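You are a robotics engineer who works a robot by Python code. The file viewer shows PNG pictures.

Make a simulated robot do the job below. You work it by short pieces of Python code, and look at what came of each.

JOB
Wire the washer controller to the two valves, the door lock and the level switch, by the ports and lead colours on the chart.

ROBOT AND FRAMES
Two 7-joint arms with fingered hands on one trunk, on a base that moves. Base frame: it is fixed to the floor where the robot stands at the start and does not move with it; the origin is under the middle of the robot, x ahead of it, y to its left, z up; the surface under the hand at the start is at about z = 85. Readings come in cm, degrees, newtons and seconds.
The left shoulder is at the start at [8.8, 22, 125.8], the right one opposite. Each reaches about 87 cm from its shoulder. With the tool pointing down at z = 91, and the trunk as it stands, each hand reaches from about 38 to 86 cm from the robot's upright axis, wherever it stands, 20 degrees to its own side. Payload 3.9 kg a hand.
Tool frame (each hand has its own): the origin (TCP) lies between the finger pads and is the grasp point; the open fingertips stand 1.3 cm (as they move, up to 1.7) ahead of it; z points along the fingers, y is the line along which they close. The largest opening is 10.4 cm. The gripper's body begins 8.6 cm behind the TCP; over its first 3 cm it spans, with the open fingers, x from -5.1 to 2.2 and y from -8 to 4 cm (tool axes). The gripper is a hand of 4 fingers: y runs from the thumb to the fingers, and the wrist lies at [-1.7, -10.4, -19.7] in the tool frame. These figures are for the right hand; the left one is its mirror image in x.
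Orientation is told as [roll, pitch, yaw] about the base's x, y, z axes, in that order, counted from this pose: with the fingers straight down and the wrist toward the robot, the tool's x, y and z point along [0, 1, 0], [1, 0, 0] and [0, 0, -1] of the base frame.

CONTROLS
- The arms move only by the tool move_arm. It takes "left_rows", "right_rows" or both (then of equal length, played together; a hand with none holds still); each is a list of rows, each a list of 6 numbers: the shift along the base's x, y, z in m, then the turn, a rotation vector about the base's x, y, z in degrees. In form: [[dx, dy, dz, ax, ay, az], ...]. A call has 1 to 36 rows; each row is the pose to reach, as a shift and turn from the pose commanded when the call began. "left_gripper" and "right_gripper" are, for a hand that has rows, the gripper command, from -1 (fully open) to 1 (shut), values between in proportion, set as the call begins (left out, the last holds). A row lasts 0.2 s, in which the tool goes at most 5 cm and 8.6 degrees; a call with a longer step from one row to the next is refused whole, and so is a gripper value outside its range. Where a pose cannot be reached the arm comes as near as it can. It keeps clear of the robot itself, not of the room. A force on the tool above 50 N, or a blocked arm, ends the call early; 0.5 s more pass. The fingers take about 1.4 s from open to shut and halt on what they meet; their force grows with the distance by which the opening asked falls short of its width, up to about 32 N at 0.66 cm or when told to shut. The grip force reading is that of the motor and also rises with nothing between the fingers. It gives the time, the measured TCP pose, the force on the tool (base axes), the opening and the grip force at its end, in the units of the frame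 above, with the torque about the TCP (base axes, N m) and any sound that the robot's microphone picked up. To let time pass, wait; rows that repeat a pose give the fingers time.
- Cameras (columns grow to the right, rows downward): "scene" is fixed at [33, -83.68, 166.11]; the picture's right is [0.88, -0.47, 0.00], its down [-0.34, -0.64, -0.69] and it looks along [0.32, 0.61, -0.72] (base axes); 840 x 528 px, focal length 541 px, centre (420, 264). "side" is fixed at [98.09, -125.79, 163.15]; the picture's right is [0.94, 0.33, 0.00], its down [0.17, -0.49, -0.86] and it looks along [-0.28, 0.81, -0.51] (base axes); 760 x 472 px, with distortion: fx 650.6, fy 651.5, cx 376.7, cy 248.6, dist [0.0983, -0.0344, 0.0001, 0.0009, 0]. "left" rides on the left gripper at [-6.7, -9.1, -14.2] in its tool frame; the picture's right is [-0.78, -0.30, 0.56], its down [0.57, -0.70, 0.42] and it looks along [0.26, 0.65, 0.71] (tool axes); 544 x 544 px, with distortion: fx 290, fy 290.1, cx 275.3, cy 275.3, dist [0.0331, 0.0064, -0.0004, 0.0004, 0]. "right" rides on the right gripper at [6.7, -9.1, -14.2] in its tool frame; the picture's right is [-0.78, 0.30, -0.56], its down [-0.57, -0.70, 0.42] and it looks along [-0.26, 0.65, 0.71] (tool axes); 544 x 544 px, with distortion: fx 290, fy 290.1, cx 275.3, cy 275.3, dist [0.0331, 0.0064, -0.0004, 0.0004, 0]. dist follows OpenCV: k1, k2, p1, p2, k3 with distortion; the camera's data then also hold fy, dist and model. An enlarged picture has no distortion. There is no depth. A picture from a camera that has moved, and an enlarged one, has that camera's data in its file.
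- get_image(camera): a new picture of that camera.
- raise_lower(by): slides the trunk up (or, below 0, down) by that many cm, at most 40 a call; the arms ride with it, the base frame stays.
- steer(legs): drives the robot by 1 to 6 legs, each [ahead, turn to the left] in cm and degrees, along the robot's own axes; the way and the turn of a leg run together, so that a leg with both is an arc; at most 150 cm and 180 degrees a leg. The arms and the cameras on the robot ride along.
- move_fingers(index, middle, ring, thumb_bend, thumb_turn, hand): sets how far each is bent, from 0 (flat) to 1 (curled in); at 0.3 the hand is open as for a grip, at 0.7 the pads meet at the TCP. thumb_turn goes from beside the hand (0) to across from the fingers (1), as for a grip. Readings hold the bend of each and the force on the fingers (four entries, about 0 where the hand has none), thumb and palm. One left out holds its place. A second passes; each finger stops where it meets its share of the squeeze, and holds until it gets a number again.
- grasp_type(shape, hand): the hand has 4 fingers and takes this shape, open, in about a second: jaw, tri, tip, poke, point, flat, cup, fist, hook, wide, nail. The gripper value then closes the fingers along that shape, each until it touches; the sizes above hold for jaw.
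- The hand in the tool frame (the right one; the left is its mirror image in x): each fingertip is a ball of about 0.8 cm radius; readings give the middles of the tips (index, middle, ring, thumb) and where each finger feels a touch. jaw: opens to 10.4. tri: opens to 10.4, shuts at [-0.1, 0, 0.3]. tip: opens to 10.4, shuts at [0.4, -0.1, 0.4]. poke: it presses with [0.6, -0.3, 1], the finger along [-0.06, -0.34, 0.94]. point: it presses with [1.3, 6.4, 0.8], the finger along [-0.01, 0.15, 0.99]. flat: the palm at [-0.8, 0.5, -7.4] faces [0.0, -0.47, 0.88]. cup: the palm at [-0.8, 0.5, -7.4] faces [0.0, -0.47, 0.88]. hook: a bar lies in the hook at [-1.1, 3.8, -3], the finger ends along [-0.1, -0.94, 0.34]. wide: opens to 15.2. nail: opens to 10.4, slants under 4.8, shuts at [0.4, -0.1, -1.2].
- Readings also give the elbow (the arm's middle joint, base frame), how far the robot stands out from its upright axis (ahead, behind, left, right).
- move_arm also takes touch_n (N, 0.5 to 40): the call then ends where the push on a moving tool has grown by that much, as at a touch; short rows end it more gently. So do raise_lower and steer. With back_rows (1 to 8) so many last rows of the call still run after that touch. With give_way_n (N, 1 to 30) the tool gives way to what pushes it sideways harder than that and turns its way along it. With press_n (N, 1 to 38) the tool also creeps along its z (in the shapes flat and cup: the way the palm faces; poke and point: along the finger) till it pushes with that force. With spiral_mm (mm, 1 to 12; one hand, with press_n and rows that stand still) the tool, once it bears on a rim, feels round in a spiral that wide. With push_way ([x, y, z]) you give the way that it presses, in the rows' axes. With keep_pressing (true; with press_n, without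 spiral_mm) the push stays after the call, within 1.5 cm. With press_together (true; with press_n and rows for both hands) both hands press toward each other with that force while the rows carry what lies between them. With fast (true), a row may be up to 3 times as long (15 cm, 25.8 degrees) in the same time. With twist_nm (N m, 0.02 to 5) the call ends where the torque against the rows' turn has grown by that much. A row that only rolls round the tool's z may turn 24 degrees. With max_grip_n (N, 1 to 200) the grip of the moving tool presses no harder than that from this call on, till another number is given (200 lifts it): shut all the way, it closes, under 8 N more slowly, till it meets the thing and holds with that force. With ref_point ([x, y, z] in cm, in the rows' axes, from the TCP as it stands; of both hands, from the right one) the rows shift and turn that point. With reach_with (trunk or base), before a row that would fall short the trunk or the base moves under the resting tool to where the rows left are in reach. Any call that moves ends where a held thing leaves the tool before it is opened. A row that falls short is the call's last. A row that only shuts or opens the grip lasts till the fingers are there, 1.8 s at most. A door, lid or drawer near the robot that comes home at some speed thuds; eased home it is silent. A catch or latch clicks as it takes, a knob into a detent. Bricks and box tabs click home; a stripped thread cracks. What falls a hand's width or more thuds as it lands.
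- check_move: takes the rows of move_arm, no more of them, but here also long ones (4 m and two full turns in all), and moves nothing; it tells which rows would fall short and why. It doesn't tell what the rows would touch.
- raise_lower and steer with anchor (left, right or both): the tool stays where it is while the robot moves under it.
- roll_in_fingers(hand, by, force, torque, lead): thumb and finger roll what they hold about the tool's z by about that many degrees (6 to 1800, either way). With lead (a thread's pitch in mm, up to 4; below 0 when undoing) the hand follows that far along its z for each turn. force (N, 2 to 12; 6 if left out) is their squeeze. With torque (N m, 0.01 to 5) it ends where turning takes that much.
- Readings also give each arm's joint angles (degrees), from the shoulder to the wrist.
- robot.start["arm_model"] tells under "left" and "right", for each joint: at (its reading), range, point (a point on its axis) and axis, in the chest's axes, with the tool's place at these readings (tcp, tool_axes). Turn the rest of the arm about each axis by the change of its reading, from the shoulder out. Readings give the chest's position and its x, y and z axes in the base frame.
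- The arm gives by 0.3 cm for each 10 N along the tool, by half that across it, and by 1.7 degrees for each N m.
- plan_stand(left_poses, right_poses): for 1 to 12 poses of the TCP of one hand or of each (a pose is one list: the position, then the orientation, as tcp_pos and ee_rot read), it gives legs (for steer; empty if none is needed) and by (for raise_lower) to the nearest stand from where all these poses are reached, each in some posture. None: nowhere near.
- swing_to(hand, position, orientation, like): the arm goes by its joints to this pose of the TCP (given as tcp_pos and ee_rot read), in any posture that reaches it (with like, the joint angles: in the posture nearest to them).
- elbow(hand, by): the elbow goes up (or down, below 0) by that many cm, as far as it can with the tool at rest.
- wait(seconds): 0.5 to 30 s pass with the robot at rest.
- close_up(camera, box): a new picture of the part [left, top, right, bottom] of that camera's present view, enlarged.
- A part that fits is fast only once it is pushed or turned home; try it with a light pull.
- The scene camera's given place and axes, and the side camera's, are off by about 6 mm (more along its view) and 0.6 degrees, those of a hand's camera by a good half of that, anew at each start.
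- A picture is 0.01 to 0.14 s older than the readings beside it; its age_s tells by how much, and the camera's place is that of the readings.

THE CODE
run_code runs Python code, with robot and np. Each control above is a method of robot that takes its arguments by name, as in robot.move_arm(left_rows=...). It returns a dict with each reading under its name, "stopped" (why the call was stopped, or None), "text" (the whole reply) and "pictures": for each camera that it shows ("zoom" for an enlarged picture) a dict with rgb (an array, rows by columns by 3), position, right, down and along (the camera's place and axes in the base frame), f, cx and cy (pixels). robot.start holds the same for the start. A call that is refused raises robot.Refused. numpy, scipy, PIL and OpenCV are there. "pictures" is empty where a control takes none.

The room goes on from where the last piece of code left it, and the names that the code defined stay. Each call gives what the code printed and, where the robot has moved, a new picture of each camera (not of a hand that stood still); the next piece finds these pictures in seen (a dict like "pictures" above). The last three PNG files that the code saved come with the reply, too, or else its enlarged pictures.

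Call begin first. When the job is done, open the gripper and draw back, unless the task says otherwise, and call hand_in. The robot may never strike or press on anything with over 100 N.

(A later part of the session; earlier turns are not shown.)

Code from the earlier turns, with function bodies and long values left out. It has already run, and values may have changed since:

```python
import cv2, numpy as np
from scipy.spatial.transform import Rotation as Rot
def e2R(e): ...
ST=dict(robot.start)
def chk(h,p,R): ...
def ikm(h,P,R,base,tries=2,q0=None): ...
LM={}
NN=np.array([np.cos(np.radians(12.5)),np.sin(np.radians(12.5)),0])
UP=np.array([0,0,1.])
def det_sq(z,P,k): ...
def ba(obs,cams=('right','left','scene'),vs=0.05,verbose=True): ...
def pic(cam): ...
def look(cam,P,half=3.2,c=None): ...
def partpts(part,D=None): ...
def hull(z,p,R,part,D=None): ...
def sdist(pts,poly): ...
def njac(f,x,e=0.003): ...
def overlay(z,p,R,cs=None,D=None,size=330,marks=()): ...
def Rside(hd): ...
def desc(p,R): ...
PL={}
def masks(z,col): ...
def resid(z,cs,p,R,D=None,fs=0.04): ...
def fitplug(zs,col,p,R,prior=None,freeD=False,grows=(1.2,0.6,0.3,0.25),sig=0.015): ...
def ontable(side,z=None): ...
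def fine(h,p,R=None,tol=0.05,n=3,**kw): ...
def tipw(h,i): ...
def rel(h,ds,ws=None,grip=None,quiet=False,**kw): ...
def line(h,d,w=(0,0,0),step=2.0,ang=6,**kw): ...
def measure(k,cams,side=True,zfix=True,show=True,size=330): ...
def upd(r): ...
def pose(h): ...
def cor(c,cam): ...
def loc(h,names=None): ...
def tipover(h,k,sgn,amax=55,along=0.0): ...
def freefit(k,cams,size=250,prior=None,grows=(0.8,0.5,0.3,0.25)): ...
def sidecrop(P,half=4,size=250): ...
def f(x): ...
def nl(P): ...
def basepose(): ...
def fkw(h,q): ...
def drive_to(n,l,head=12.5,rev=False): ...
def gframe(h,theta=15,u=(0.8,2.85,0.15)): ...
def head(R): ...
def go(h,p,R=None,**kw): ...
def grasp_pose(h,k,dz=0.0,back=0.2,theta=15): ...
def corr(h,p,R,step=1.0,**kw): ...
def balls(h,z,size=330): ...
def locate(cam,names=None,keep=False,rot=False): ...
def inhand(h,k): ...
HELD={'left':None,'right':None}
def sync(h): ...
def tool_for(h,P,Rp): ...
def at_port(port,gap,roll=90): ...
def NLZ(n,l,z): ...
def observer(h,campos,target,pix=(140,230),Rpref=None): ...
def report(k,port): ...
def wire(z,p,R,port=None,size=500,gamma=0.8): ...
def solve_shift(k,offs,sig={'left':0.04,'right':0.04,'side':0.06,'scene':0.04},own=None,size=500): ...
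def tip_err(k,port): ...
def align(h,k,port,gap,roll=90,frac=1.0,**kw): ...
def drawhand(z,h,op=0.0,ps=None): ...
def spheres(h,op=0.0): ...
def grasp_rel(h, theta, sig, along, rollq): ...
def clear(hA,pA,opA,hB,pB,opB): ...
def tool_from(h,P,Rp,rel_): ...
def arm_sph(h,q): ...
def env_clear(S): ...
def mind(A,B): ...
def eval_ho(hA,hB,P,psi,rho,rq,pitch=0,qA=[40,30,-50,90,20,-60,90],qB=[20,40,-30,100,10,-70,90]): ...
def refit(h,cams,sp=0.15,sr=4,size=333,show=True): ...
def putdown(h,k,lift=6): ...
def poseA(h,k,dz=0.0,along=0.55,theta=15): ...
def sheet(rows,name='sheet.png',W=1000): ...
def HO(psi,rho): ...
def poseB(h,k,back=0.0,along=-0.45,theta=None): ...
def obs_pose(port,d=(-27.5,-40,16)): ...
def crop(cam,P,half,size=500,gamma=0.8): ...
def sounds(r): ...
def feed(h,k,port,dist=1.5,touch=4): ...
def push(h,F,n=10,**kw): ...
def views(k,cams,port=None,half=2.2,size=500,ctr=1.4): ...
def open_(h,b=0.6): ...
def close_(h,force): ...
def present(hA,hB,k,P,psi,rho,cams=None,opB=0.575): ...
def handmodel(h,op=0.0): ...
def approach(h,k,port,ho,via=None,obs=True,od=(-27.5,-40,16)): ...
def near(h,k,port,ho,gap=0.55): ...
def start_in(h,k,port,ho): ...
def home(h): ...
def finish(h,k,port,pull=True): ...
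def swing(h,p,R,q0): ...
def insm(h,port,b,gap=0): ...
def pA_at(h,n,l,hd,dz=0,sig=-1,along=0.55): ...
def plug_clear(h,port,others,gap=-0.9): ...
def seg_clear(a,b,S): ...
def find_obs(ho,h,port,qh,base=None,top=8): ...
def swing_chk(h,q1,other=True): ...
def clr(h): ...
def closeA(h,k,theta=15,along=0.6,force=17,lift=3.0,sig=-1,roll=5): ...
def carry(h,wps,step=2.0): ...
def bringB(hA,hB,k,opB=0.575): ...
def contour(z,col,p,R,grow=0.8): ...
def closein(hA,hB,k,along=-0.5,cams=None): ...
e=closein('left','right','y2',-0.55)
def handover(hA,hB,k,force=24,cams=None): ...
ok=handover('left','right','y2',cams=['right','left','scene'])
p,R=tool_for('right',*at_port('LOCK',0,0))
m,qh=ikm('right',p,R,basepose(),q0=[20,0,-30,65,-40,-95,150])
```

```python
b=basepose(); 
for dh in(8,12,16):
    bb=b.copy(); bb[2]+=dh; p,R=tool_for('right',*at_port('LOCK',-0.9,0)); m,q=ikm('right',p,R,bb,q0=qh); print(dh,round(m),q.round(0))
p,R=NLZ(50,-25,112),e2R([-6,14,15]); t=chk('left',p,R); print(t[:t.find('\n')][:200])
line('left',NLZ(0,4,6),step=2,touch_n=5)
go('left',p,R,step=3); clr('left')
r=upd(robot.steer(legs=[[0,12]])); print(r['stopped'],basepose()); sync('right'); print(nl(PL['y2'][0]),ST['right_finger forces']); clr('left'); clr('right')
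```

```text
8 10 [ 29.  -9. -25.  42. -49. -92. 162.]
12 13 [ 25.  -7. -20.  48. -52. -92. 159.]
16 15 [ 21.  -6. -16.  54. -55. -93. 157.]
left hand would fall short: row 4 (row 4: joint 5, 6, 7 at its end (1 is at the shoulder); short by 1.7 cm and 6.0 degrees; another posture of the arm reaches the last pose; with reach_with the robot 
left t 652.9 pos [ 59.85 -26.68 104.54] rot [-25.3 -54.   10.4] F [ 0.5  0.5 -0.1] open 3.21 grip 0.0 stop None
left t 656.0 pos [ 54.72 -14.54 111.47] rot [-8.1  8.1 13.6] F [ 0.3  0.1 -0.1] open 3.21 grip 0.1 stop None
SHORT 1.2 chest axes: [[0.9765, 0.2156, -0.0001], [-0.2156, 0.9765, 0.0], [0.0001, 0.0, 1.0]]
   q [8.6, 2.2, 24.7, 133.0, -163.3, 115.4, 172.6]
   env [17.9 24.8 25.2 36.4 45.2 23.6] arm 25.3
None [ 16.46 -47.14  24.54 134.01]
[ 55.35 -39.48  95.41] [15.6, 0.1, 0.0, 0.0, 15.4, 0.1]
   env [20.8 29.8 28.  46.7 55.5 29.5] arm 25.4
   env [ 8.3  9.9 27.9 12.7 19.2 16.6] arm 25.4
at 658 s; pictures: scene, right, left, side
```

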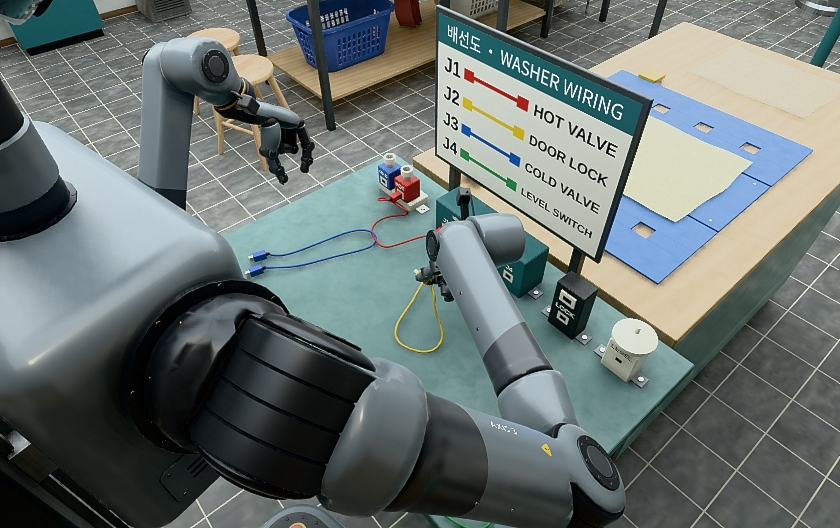

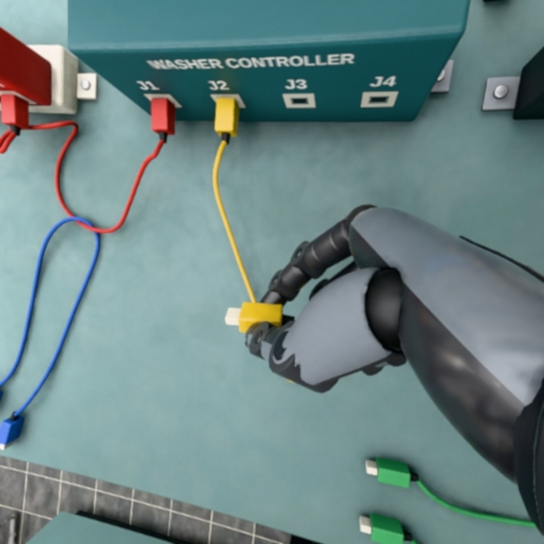

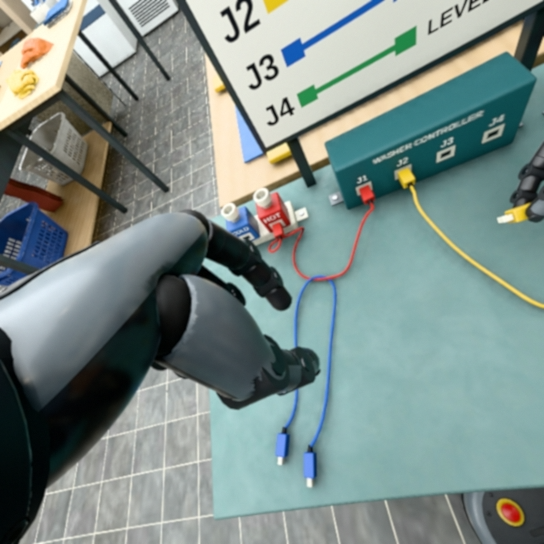

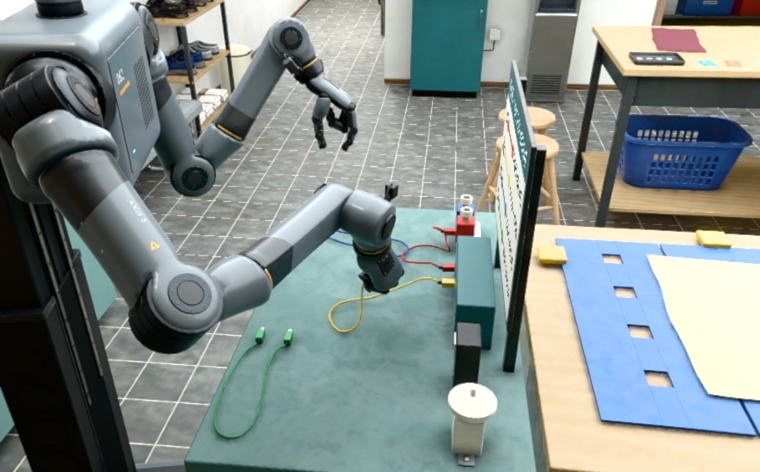

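```python
p1,R1=NLZ(48,-12,114),e2R([-6,14,20]); m,q1=ikm('left',p1,R1,basepose(),q0=[10,50,-20,130,40,-90,50]); print(round(m),q1.round(0))
e,a=swing_chk('left',q1)
if e>5 and a>3: swing('left',p1,R1,q1); clr('left')
def to_port(h,k,port,via=None):
    if via: carry(h,via)
    p,R=tool_for(h,*at_port(port,6,0)); t=chk(h,p+UP*3,R); print(t[:t.find('\n')][:200])
    if not t.startswith('every'): return False
    r=go(h,p+UP*3,R,step=1.5,ang=5,touch_n=5); clr(h)
    if r['stopped']: return False
    p,R=tool_for(h,*at_port(port,2.2,0)); r=go(h,p,R,step=1.0,touch_n=5); clr(h); sync(h); return not r['stopped']
print(to_port('right','y2','LOCK',[(54,-54,96,60,30)]))
RES=find_obs('left','right','LOCK',ST['right_joint angles'])
```

```text
15 [ 16.  78. -12. 129.  72. -79.  45.]
swing clear env 17.0 arm 19.6
swing 15 None [16.1, 78.2, -12.3, 129.2, 71.9, -78.9, 44.7]
   env [27.5 30.  26.6 49.9 59.3 25.7] arm 29.5
right t 669.5 pos [ 62.82 -41.8   95.99] rot [ 33.3  20.8 -41.5] F [-0.4 -0.3 -0.4] open 1.15 grip 15.3 stop None
   q [2.2, 48.6, -51.4, 130.7, -2.6, -82.1, 147.3]
   env [ 9.8 17.7 40.4 16.1 17.1 23.6] arm 32.6
every row is in reach
right t 675.1 pos [ 73.42 -43.27  91.18] rot [ 39.4  -9.5 -88.3] F [ 0.4  0.  -0.4] open 1.15 grip 16.0 stop None
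   q [15.9, 5.3, -41.1, 72.9, -38.6, -109.1, 160.1]
   env [ 5.4  9.4 30.   7.3  9.5 14.8] arm 26.9
right t 677.4 pos [ 76.74 -42.61  88.52] rot [ 39.2  -8.8 -88.4] F [-0.1  0.6 -0.8] open 1.15 grip 15.2 stop None
   q [21.5, 3.4, -39.2, 60.9, -35.5, -102.4, 163.5]
   env [ 2.7  6.4 27.7  3.7  7.4 11.2] arm 28.2
True
(20, 55, 44, np.float64(2.9), 30, np.float64(14.8), np.float64(6.3)) [ 60. -45. 113.] [ 66.  35. -69. 114.  36. -81.  53.]
(20, 65, 44, np.float64(3.5), 37, np.float64(9.3), np.float64(8.6)) [ 64. -46. 115.] [ 83.  30. -74.  97.  58. -78.  46.]
(20, 65, 44, np.float64(3.5), 31, np.float64(14.7), np.float64(6.9)) [ 59. -46. 113.] [ 78.  36. -74. 109.  59. -84.  86.]
(35, 55, 44, np.float64(3.3), 34, np.float64(11.5), np.float64(5.5)) [ 63. -41. 111.] [ 55.  35. -56. 110.  40. -74.  35.]
(35, 65, 44, np.float64(3.7), 39, np.float64(6.9), np.float64(8.0)) [ 66. -44. 114.] [ 74.  30. -65.  93.  58. -76.  34.]
(35, 65, 44, np.float64(3.7), 33, np.float64(12.5), np.float64(5.7)) [ 61. -43. 112.] [ 69.  37. -65. 106.  59. -82.  74.]
(50, 45, 44, np.float64(0.7), 37, np.float64(10.2), np.float64(5.6)) [ 64. -36. 107.] [ 37.  35. -41. 107.  46. -60.  12.]
(50, 55, 44, np.float64(3.1), 46, np.float64(7.2), np.float64(6.3)) [ 66. -39. 110.] [ 54.  33. -49.  98.  52. -69.  19.]
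(50, 55, 44, np.float64(3.1), 37, np.float64(12.0), np.float64(4.3)) [ 61. -38. 108.] [ 46.  37. -47. 107.  51. -75.  53.]
(50, 65, 44, np.float64(3.9), 40, np.float64(3.8), np.float64(8.5)) [ 69. -42. 113.] [ 71.  27. -58.  84.  63. -75.  20.]
(50, 65, 44, np.float64(3.9), 35, np.float64(9.5), np.float64(5.5)) [ 63. -41. 111.] [ 66.  35. -59.  97.  64. -80.  62.]
(65, 25, 44, np.float64(2.0), 59, np.float64(3.6), np.float64(11.3)) [ 68. -30.  97.] [ 37.  36. -37.  76. 102. -43. -45.]
(65, 35, 44, np.float64(0.6), 60, np.float64(5.6), np.float64(9.7)) [ 68. -32. 102.] [ 42.  37. -40.  84.  83. -48. -22.]
(65, 35, 44, np.float64(0.6), 57, np.float64(4.8), np.float64(8.6)) [ 64. -32.  99.] [ 33.  34. -35.  87.  76. -54.   7.]
(65, 55, 44, np.float64(2.4), 41, np.float64(7.3), np.float64(6.1)) [ 65. -36. 107.] [ 52.  34. -46.  90.  66. -74.  39.]
(65, 65, 44, np.float64(4.0), 35, np.float64(6.2), np.float64(6.3)) [ 66. -39. 111.] [ 68.  32. -57.  84.  72. -80.  50.]
at 677 s; pictures: scene, right, left, side
```

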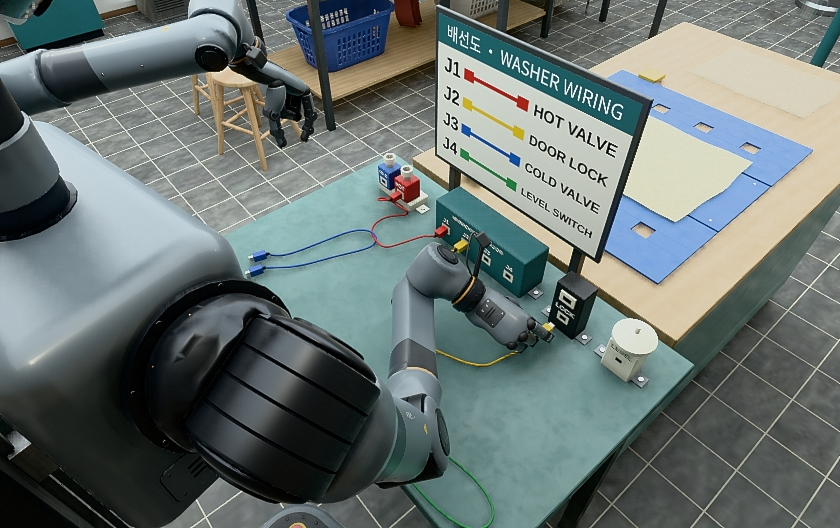

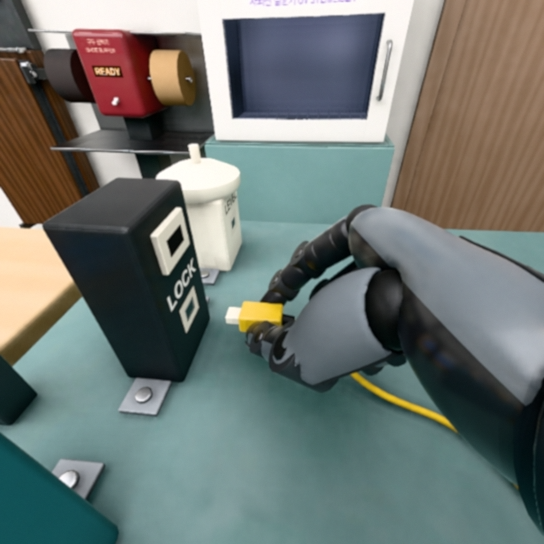

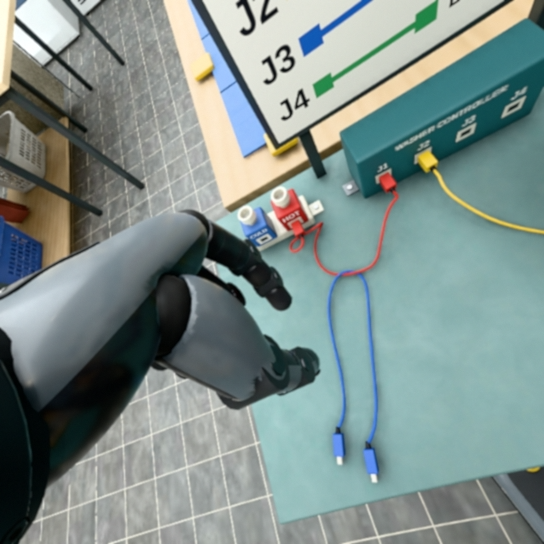

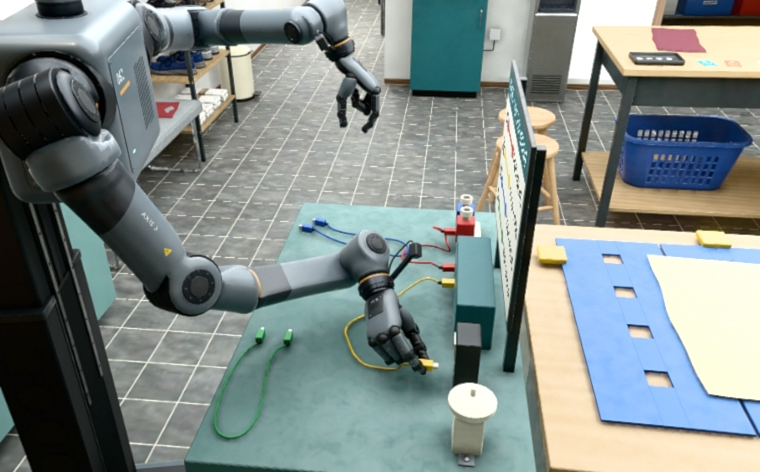

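```python
loc('right'); print(locate('scene',['LOCK','LEVEL','J4'])); print(locate('side',['LOCK','LEVEL','J4']))
refit('right',['right','scene','side'],size=333,show=False,sr=3,sp=0.2); report('y2','LOCK'); print(ST['right_finger forces'])
sheet([views('y2',['right','scene','side'],'LOCK',size=500,half=2.6,ctr=2.2)])
```

```text
right ['LOCK'] offset [-0.02 -0.04  0.02] res 0.0
scene ['LOCK', 'LEVEL', 'J4'] offset [ 0.    0.01 -0.  ] res 0.01
[ 0.    0.01 -0.   -0.   -0.    0.  ]
side no landmarks
None
y2 pos [ 77.99 -42.94  89.05] head 12.3 pitch 0.7 roll 1.3 [-0.02 -0.01 -0.   -0.03 -0.01 -0.02  0.03  0.02  0.01]
in hand [1.25 0.41 0.43]
tip rel port n,l,z [-2.53  0.21 -0.04] yaw err -0.4 pitch 0.7 roll 1.3
[15.8, 0.0, 0.1, 0.0, 15.6, 0.0]
at 678 s; pictures: sheet.png
```

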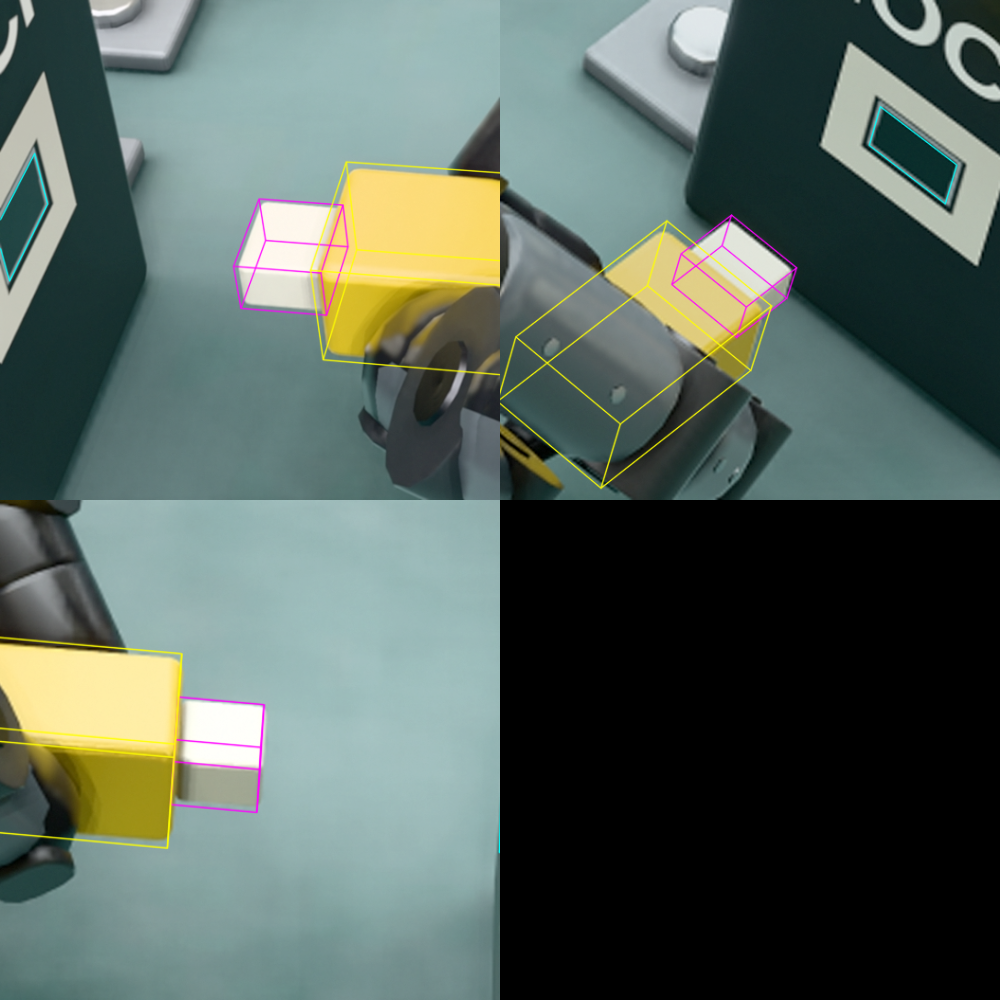

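```python
def near(h,k,port,cams,gap=0.55):
    align(h,k,port,gap,roll=0)
    for c in cams:
        if c in('left','right'): loc(c)
    PL[k]=at_port(port,gap,0); HELD[h]=(k,*inhand(h,k))
    sheet([views(k,cams,port,size=500,half=1.8,ctr=2.0)])
def start_in(h,k,port,cams):
    feed(h,k,port); r=push(h,8)
    PL[k]=at_port(port,-0.3,0)
    for c in cams:
        if c in('left','right'): loc(c)
    sheet([views(k,cams,port,size=333,half=2.4,ctr=0.8)])
CM=['right','scene','side']
near('right','y2','LOCK',CM)
```

```text
right t 678.7 pos [ 78.8  -42.42  88.37] rot [ 40.1  -9.4 -88.5] F [-0.7  0.7  0.1] open 1.15 grip 16.1 stop None
right ['LOCK'] offset [-0.01  0.06 -0.06] res 0.0
at 679 s; pictures: scene, right, side, sheet.png
```

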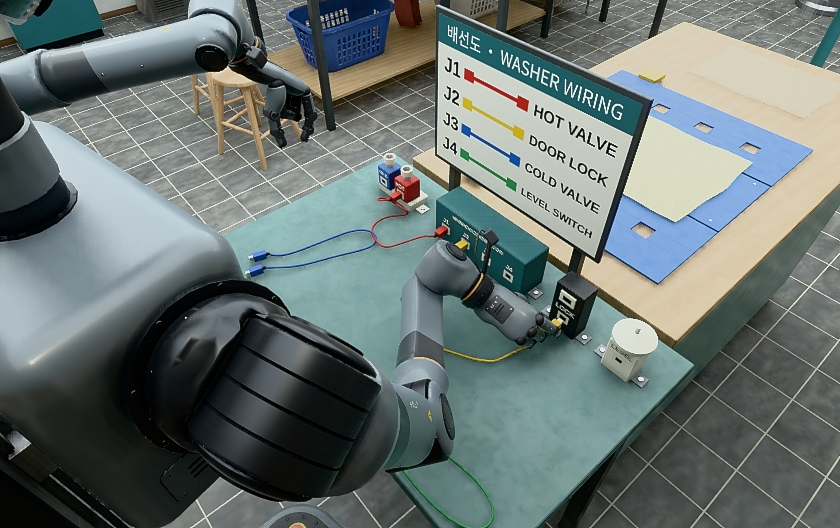

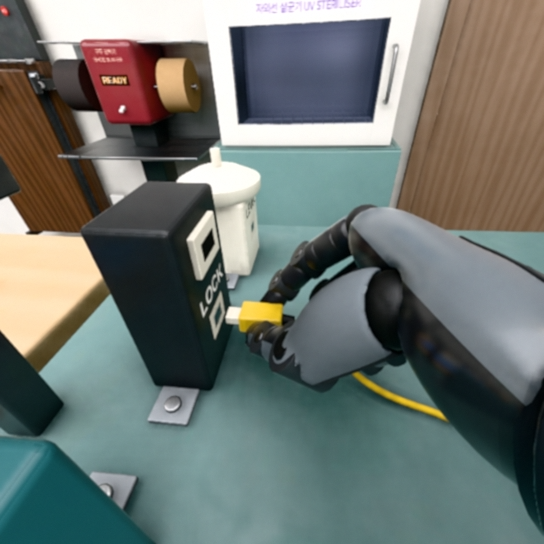

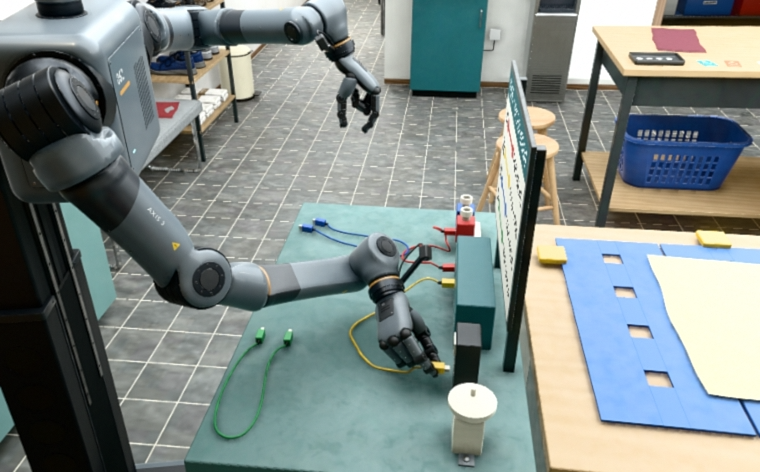

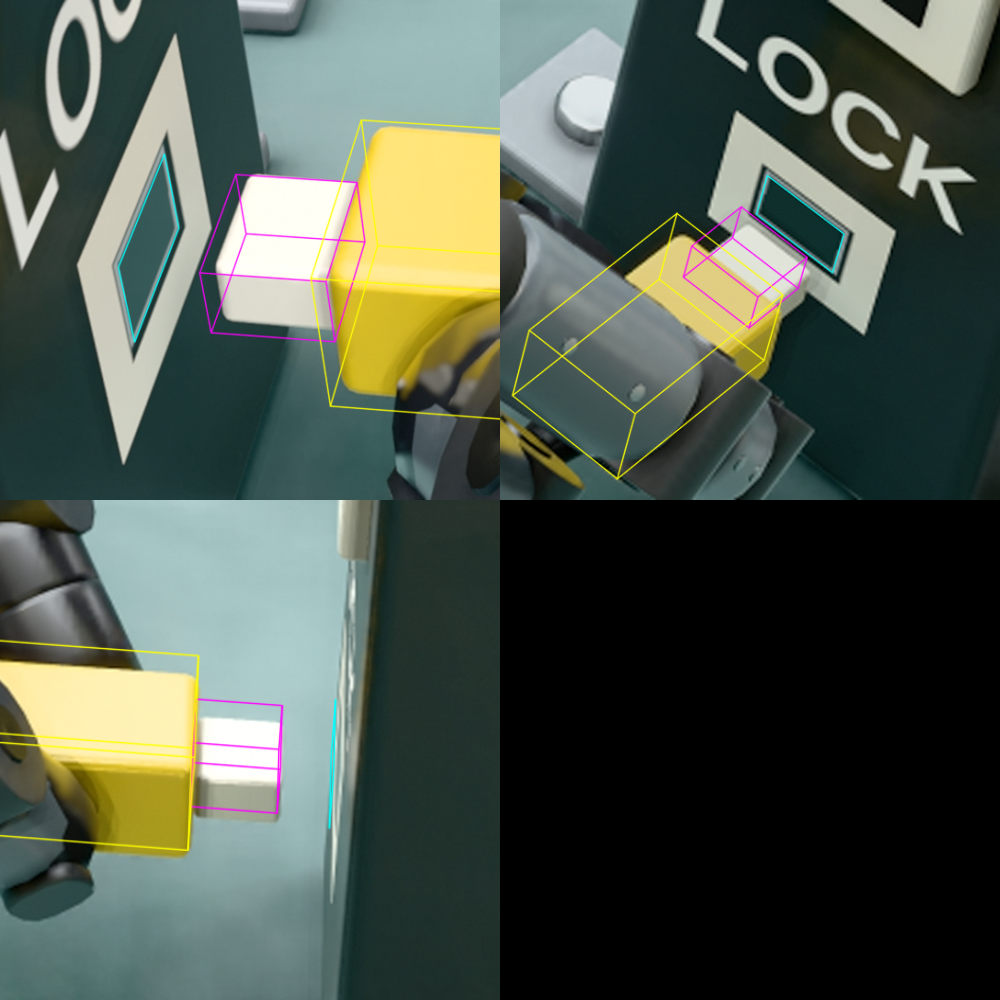

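```python
solve_shift('y2',{'right':(13,-5),'scene':(4,12),'side':(-1,12)})
start_in('right','y2','LOCK',CM)
```

```text
shift n,l,z [-0.04 -0.12 -0.07] res [-0.28  0.08  0.18 -0.1  -0.66  0.1 ]
right t 683.9 pos [ 79.73 -42.14  88.42] rot [ 40.2  -9.4 -88.6] F [-1.8 -0.8  0.9] open 1.15 grip 16.0 stop stopped in row 19 (right hand): the force on the tool changed by as much as was asked; the commanded pose now lies on the row's line, as far along as the tool got
moved [ 0.94 -0.16 -0.08] gap was 0.59 [16.0, 0.0, 0.0, 0.0, 15.8, 0.0] []
push 8 moved [0.07 0.09 0.05] F [-6.   -0.37  0.07] [16.5, 0.0, 0.1, 0.0, 16.4, 0.0] None []
right no landmarks
at 686 s; pictures: scene, right, side, sheet.png
```

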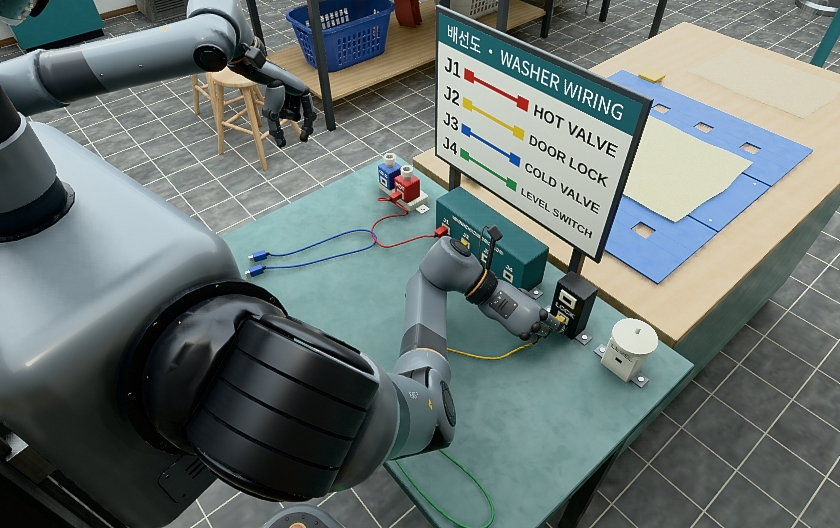

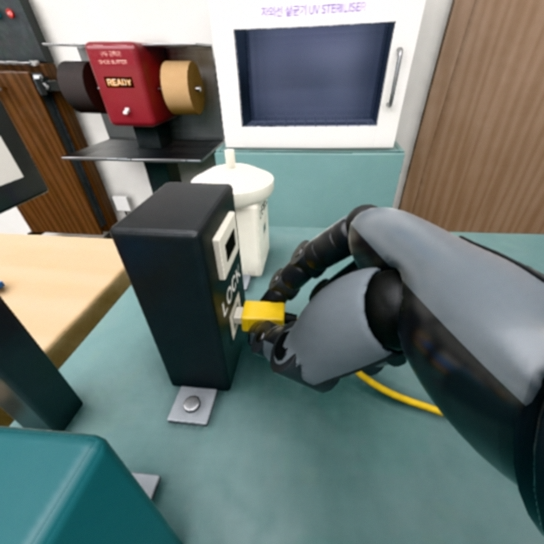

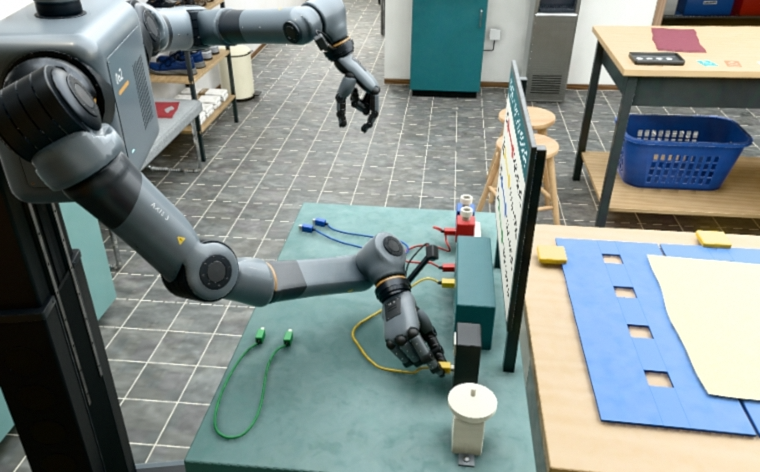

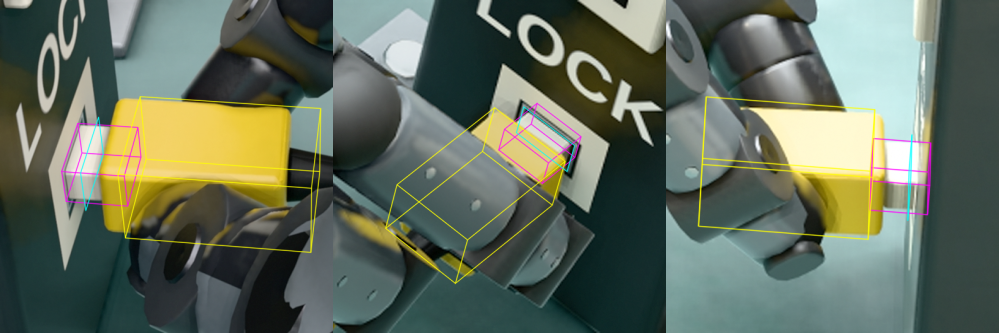

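```python
ok=home('right'); print(ok, ST['right_touch'])
PL['y2']=at_port('LOCK',-0.9,0)
sheet([views('y2',CM,'LOCK',size=333,half=2.4,ctr=0.5)])
```

```text
push 12 moved [ 0.39 -0.06 -0.1 ] F [-9.99 -0.28  0.3 ] [16.6, 0.1, 0.0, 0.1, 17.5, 0.0] None []
push 16 moved [ 0.47 -0.    0.15] F [-12.84   0.35   0.68] [17.0, 0.0, 0.0, 0.0, 19.4, 0.0] None ['heard: snap']
push 14 moved [-0.01  0.    0.  ] F [-13.99   1.16   0.76] [16.8, 0.0, 0.0, 0.1, 18.9, 0.1] None []
True [[0.76, 1.8, 0.29], None, None, [0.82, 0.23, 0.11]]
at 692 s; pictures: scene, right, side, sheet.png
```

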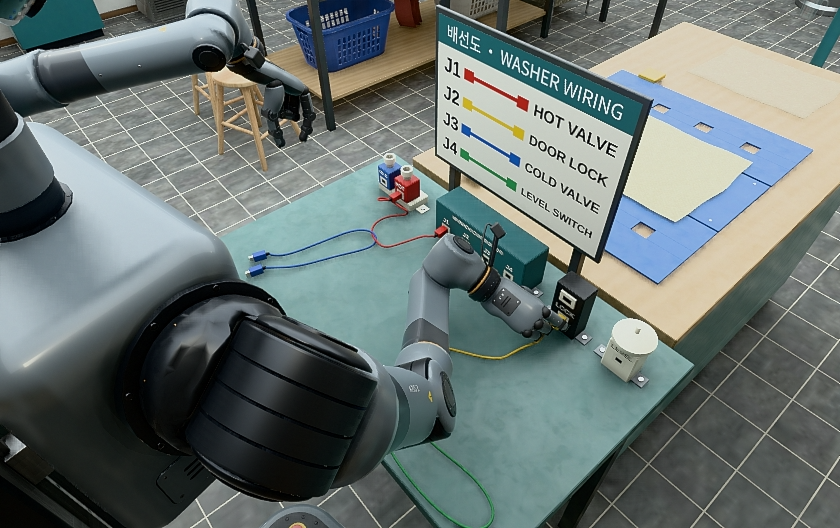

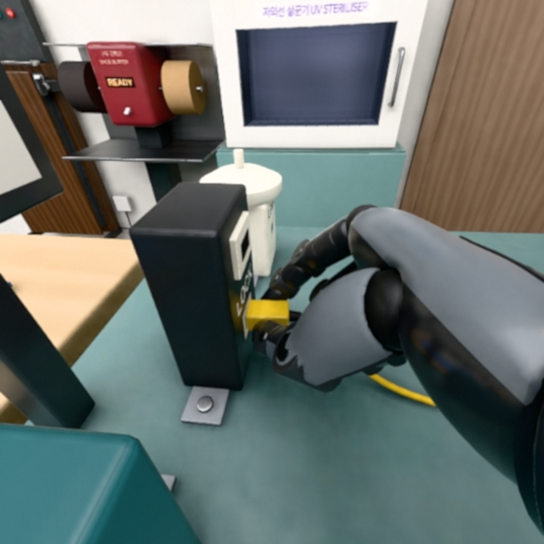

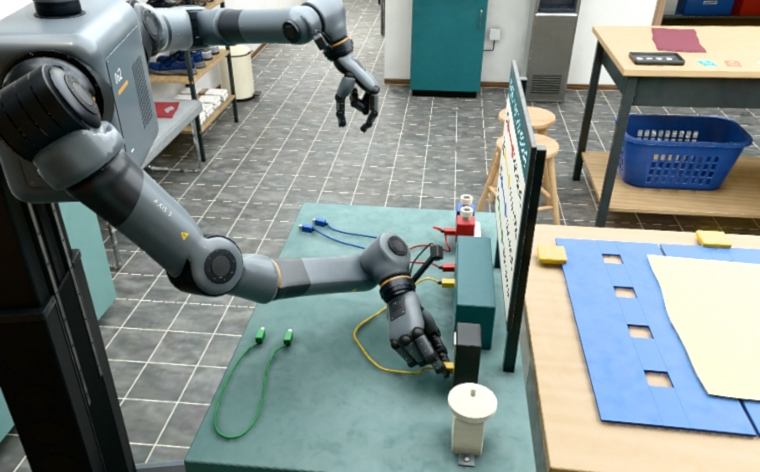

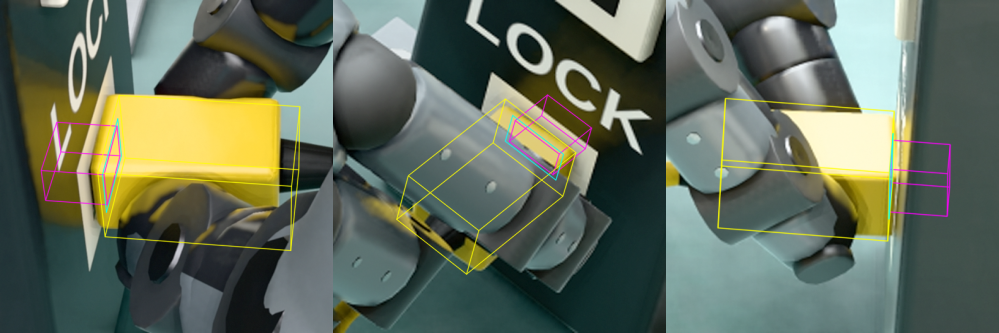

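```python
finish('right','y2','LOCK'); loc('right')
T=views('y2',CM,'LOCK',size=333,half=2.6,ctr=0.5)
for k in('g1','g2'):
    measure(k,['side'],show=False)
sheet([T])
```

```text
pull moved [-0.33  0.13 -0.16] F [2.7  1.55 0.  ] []
F [-1.88  1.24 -0.7 ] []
3.78 [None, None, None, [1.09, -2.5, 1.19]] []
right t 697.8 pos [ 79.59 -41.99  90.84] rot [ 40.1  -9.9 -88.2] F [ 0.3 -0.4 -0.2] open 3.42 grip 0.0 stop None
[]
right t 700.8 pos [ 75.61 -42.95  95.72] rot [ 40.1  -9.9 -88.2] F [0.  0.7 0.4] open 3.42 grip 0.0 stop None
[]
right no landmarks
g1 ['side'] pos [ 50.98 -40.62  85.82] head 104.8 pitch 0.1 roll 90.0 n,l 40.98 -50.69 [ 0. -0. -0.]
g2 ['side'] pos [ 45.77 -41.76  85.82] head 104.7 pitch 0.1 roll 90.0 n,l 35.64 -50.68 [ 0. -0. -0.]
at 701 s; pictures: scene, right, side, sheet.png
```

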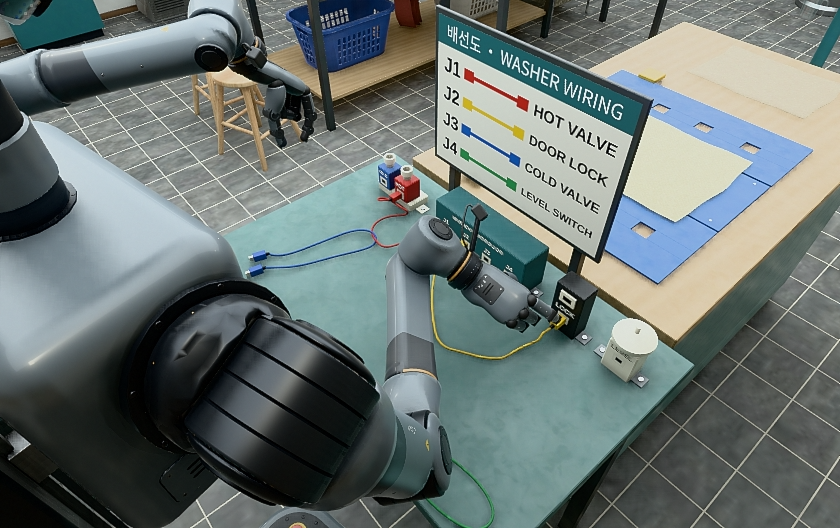

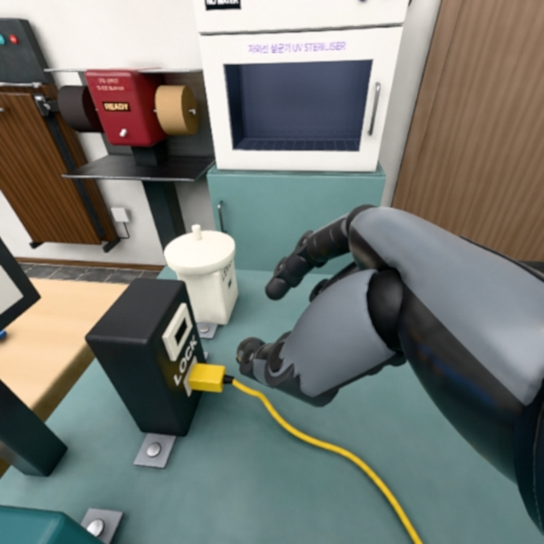

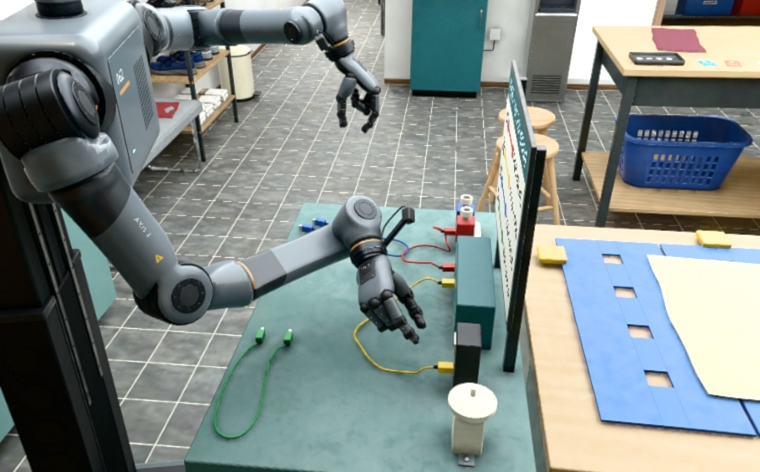

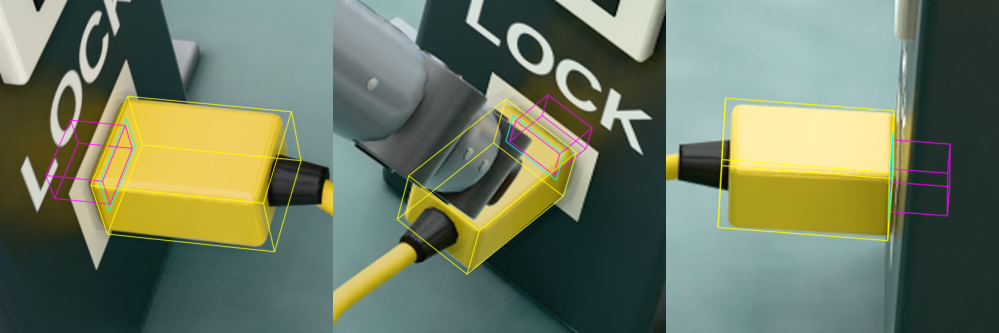

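```python
p,R=NLZ(56,-62,110),e2R([6,14,-20]); t=chk('right',p,R); print(t[:t.find('\n')][:200])
line('right',NLZ(-5,0,6),step=2,touch_n=5)
go('right',p,R,step=3); clr('right'); loc('right')
P=LM['LEVEL']+UP*3+NN*2
sheet([[crop(c,P,9,500) for c in('scene','side','right') if look(c,P,9) is not None]])
b=basepose()
for k in('g1','g2'):
    m,q=ikm('left',*poseA('left',k),b,q0=[30,10,-60,90,10,-50,70]); print(k,round(m),q.round(0),env_clear(np.vstack(arm_sph('left',q))).round(1))
for port in('LEVEL','J4'): m,q=insm('right',port,b,-0.9); print(port,round(m),q.round(0))
for (n,l) in((54,-44),(54,-50),(54,-56)):
    for psi in(90,104):
        print(n,l,end=' '); eval_ho('left','right',NLZ(n,l,96),psi,45,-90,qA=[30,10,-60,70,-60,-60,130])
```

```text
every row is in reach
right t 704.4 pos [ 70.61 -44.14 101.8 ] rot [ 40.1  -9.9 -88.3] F [ 0.3 -0.3  1. ] open 3.42 grip 0.1 stop None
right t 707.7 pos [ 68.37 -47.98 109.54] rot [  7.1  11.8 -23.6] F [ 0.5 -0.2  0. ] open 3.46 grip 0.0 stop None
   q [11.0, -8.4, -7.8, 125.4, -27.9, -115.2, 45.7]
   env [16.6 22.3 47.7 17.  17.2 17.7] arm 31.9
right ['J4'] offset [-0.08 -0.01 -0.03] res 0.0
g1 36 [  5.  27. -74. 108. -25. -59.  84.] [ 0.1 26.  38.2 26.7 30.1 33.5]
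g2 31 [ -2.  30. -77. 113. -33. -59.  86.] [ 0.1 31.3 42.1 31.9 34.7 38.8]
LEVEL 30 [  6.   8. -16.  78. -44. -78. 142.]
J4 8 [ 34. -12. -33.  39. -39. -91. 164.]
54 -44 psi 90 rho 45 rq -90 m 25 27 [ 23.  45. -72.  95. -90. -34. 147.] [ 11.  38. -36. 117.  44. -73.  98.] env 8.9 8.4 arm 14.5
54 -44 psi 104 rho 45 rq -90 m 45 32 [ 11.  35. -65.  96. -82. -42. 127.] [ 17.  39. -36. 112.  56. -74.  83.] env 8.9 8.4 arm 14.5
54 -50 psi 90 rho 45 rq -90 m 36 24 [ 18.  33. -67.  92. -89. -31. 136.] [  3.  40. -26. 120.  48. -74.  90.] env 8.9 8.4 arm 14.5
54 -50 psi 104 rho 45 rq -90 m 49 30 [ 15.  26. -71.  92. -78. -48. 121.] [ 11.  44. -29. 114.  60. -75.  76.] env 8.9 8.4 arm 14.5
54 -56 psi 90 rho 45 rq -90 m 44 23 [ 20.  24. -71.  87. -84. -35. 128.] [ -3.  44. -18. 121.  55. -74.  83.] env 8.9 8.4 arm 14.5
54 -56 psi 104 rho 45 rq -90 m 40 29 [ 18.  17. -75.  85. -76. -52. 118.] [  5.  50. -22. 115.  67. -73.  70.] env 8.9 8.4 arm 14.5
at 708 s; pictures: scene, right, side, sheet.png
```

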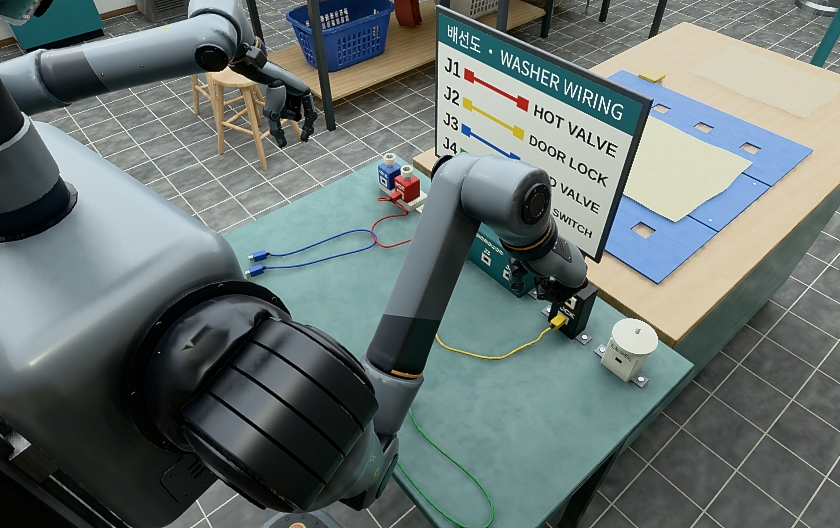

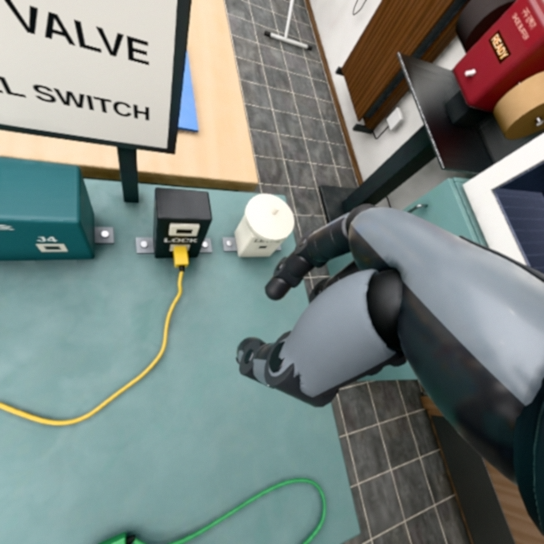

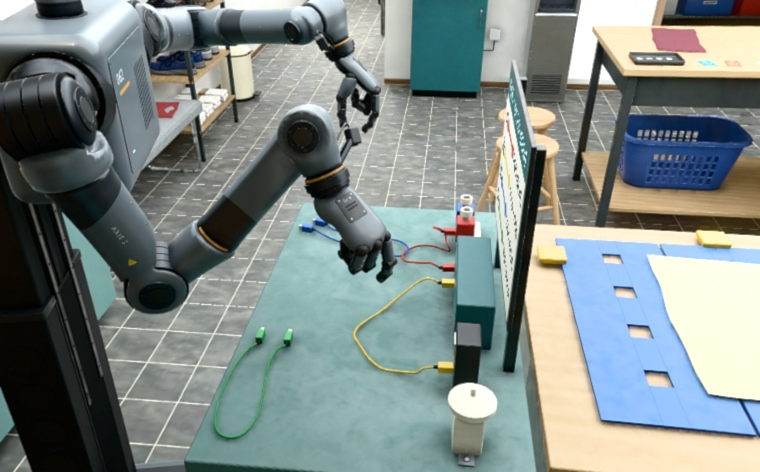

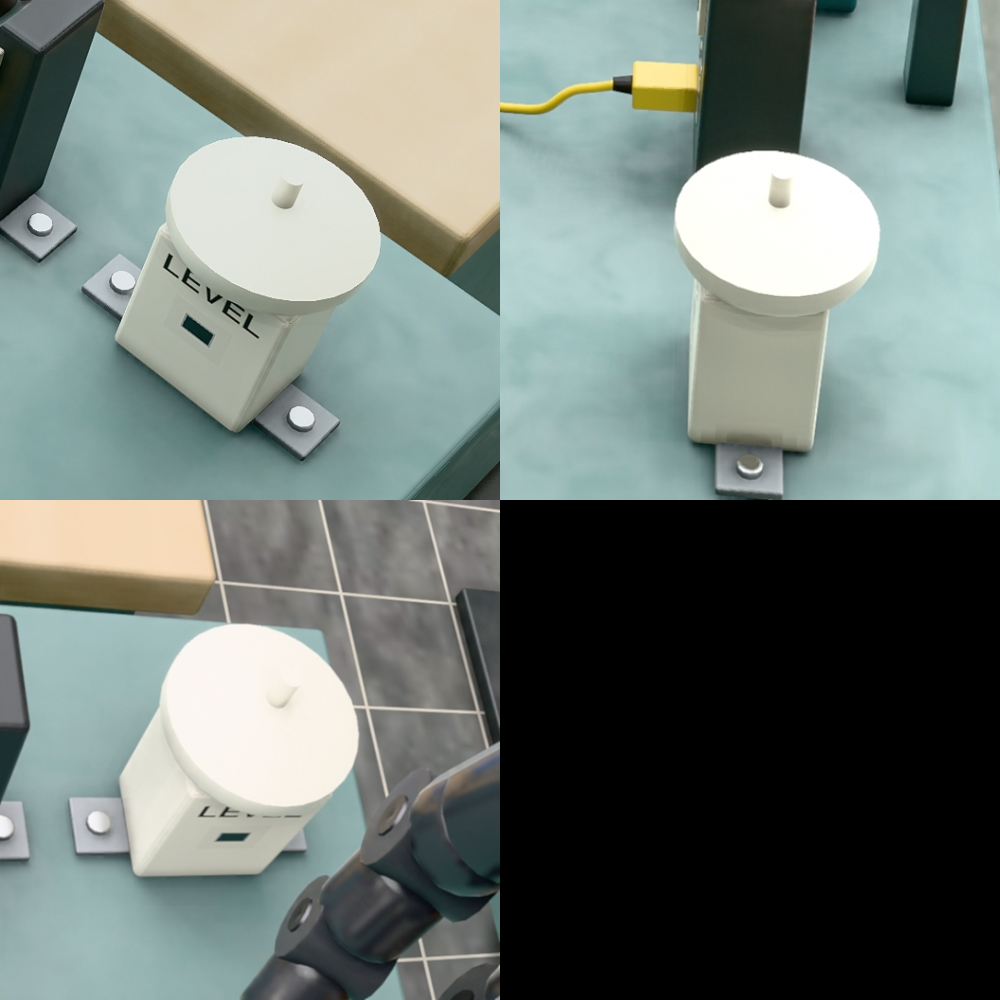

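```python
p,R=NLZ(56,-74,112),e2R([6,14,10]); go('right',p,R,step=3)
r=upd(robot.elbow(hand='right',by=10)); print(ST['right_joint angles']); clr('right')
open_('left',0.61)
p,R=poseA('left','g1',14); t=chk('left',p,R); print(t[:t.find('\n')][:200])
m,q=ikm('left',*poseA('left','g1'),basepose(),q0=[5,27,-74,108,-25,-59,84]); print('arm clear',mind(np.vstack(arm_sph('left',q)),np.vstack(arm_sph('right',ST['right_joint angles']))))
if t.startswith('every'):
    go('left',p,R,step=3); clr('left')
    go('left',*poseA('left','g1',7),step=2,touch_n=5); clr('left')
    loc('left'); measure('g1',['left'],show=False); T=measure.tiles; measure('g2',['left'],show=False); sheet([T+measure.tiles])
```

```text
right t 709.3 pos [ 69.12 -51.8  110.05] rot [  6.8  12.6 -13.8] F [ 0.2  0.2 -1. ] open 3.46 grip 0.0 stop None
SHORT 8.7 chest axes: [[0.9094, 0.4159, -0.0001], [-0.4159, 0.9094, -0.0002], [0.0, 0.0003, 1.0]]
   q [12.5, -8.4, 1.5, 128.4, -21.8, -115.5, 29.8]
[12.4, -8.4, 1.5, 128.5, -21.8, -115.5, 29.8]
   env [16.5 24.9 51.7 17.7 17.2 17.4] arm 32.1
every row is in reach
arm clear 4.971079334174577
left t 714.2 pos [ 50.89 -39.47 100.02] rot [-15.3  -3.3  15.8] F [ 0.  -0.1 -0.1] open 2.56 grip 0.0 stop None
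   q [4.9, 22.5, -68.7, 129.4, -18.1, -79.8, 69.0]
   env [14.1 27.2 39.6 27.1 30.6 33.3] arm 5.2
left t 717.4 pos [ 50.9  -39.18  93.21] rot [-14.8  -2.9  15.6] F [-0.7  0.   0.4] open 2.56 grip 0.2 stop None
   q [2.5, 25.3, -69.7, 120.4, -20.9, -68.7, 73.3]
   env [ 7.2 25.9 38.1 26.6 30.1 33.3] arm 4.7
left ['bR', 'gL', 'gR', 'J3', 'J4', 'LEVEL'] offset [-0.02 -0.02  0.07] res 0.03
g1 ['left'] pos [ 51.04 -40.67  85.82] head 104.7 pitch -0.0 roll 90.2 n,l 41.03 -50.75 [-0. -0. -0.]
g2 ['left'] pos [ 45.81 -41.82  85.82] head 104.4 pitch -0.0 roll 90.5 n,l 35.67 -50.75 [-0.  0. -0.]
at 717 s; pictures: scene, right, left, side, sheet.png
```

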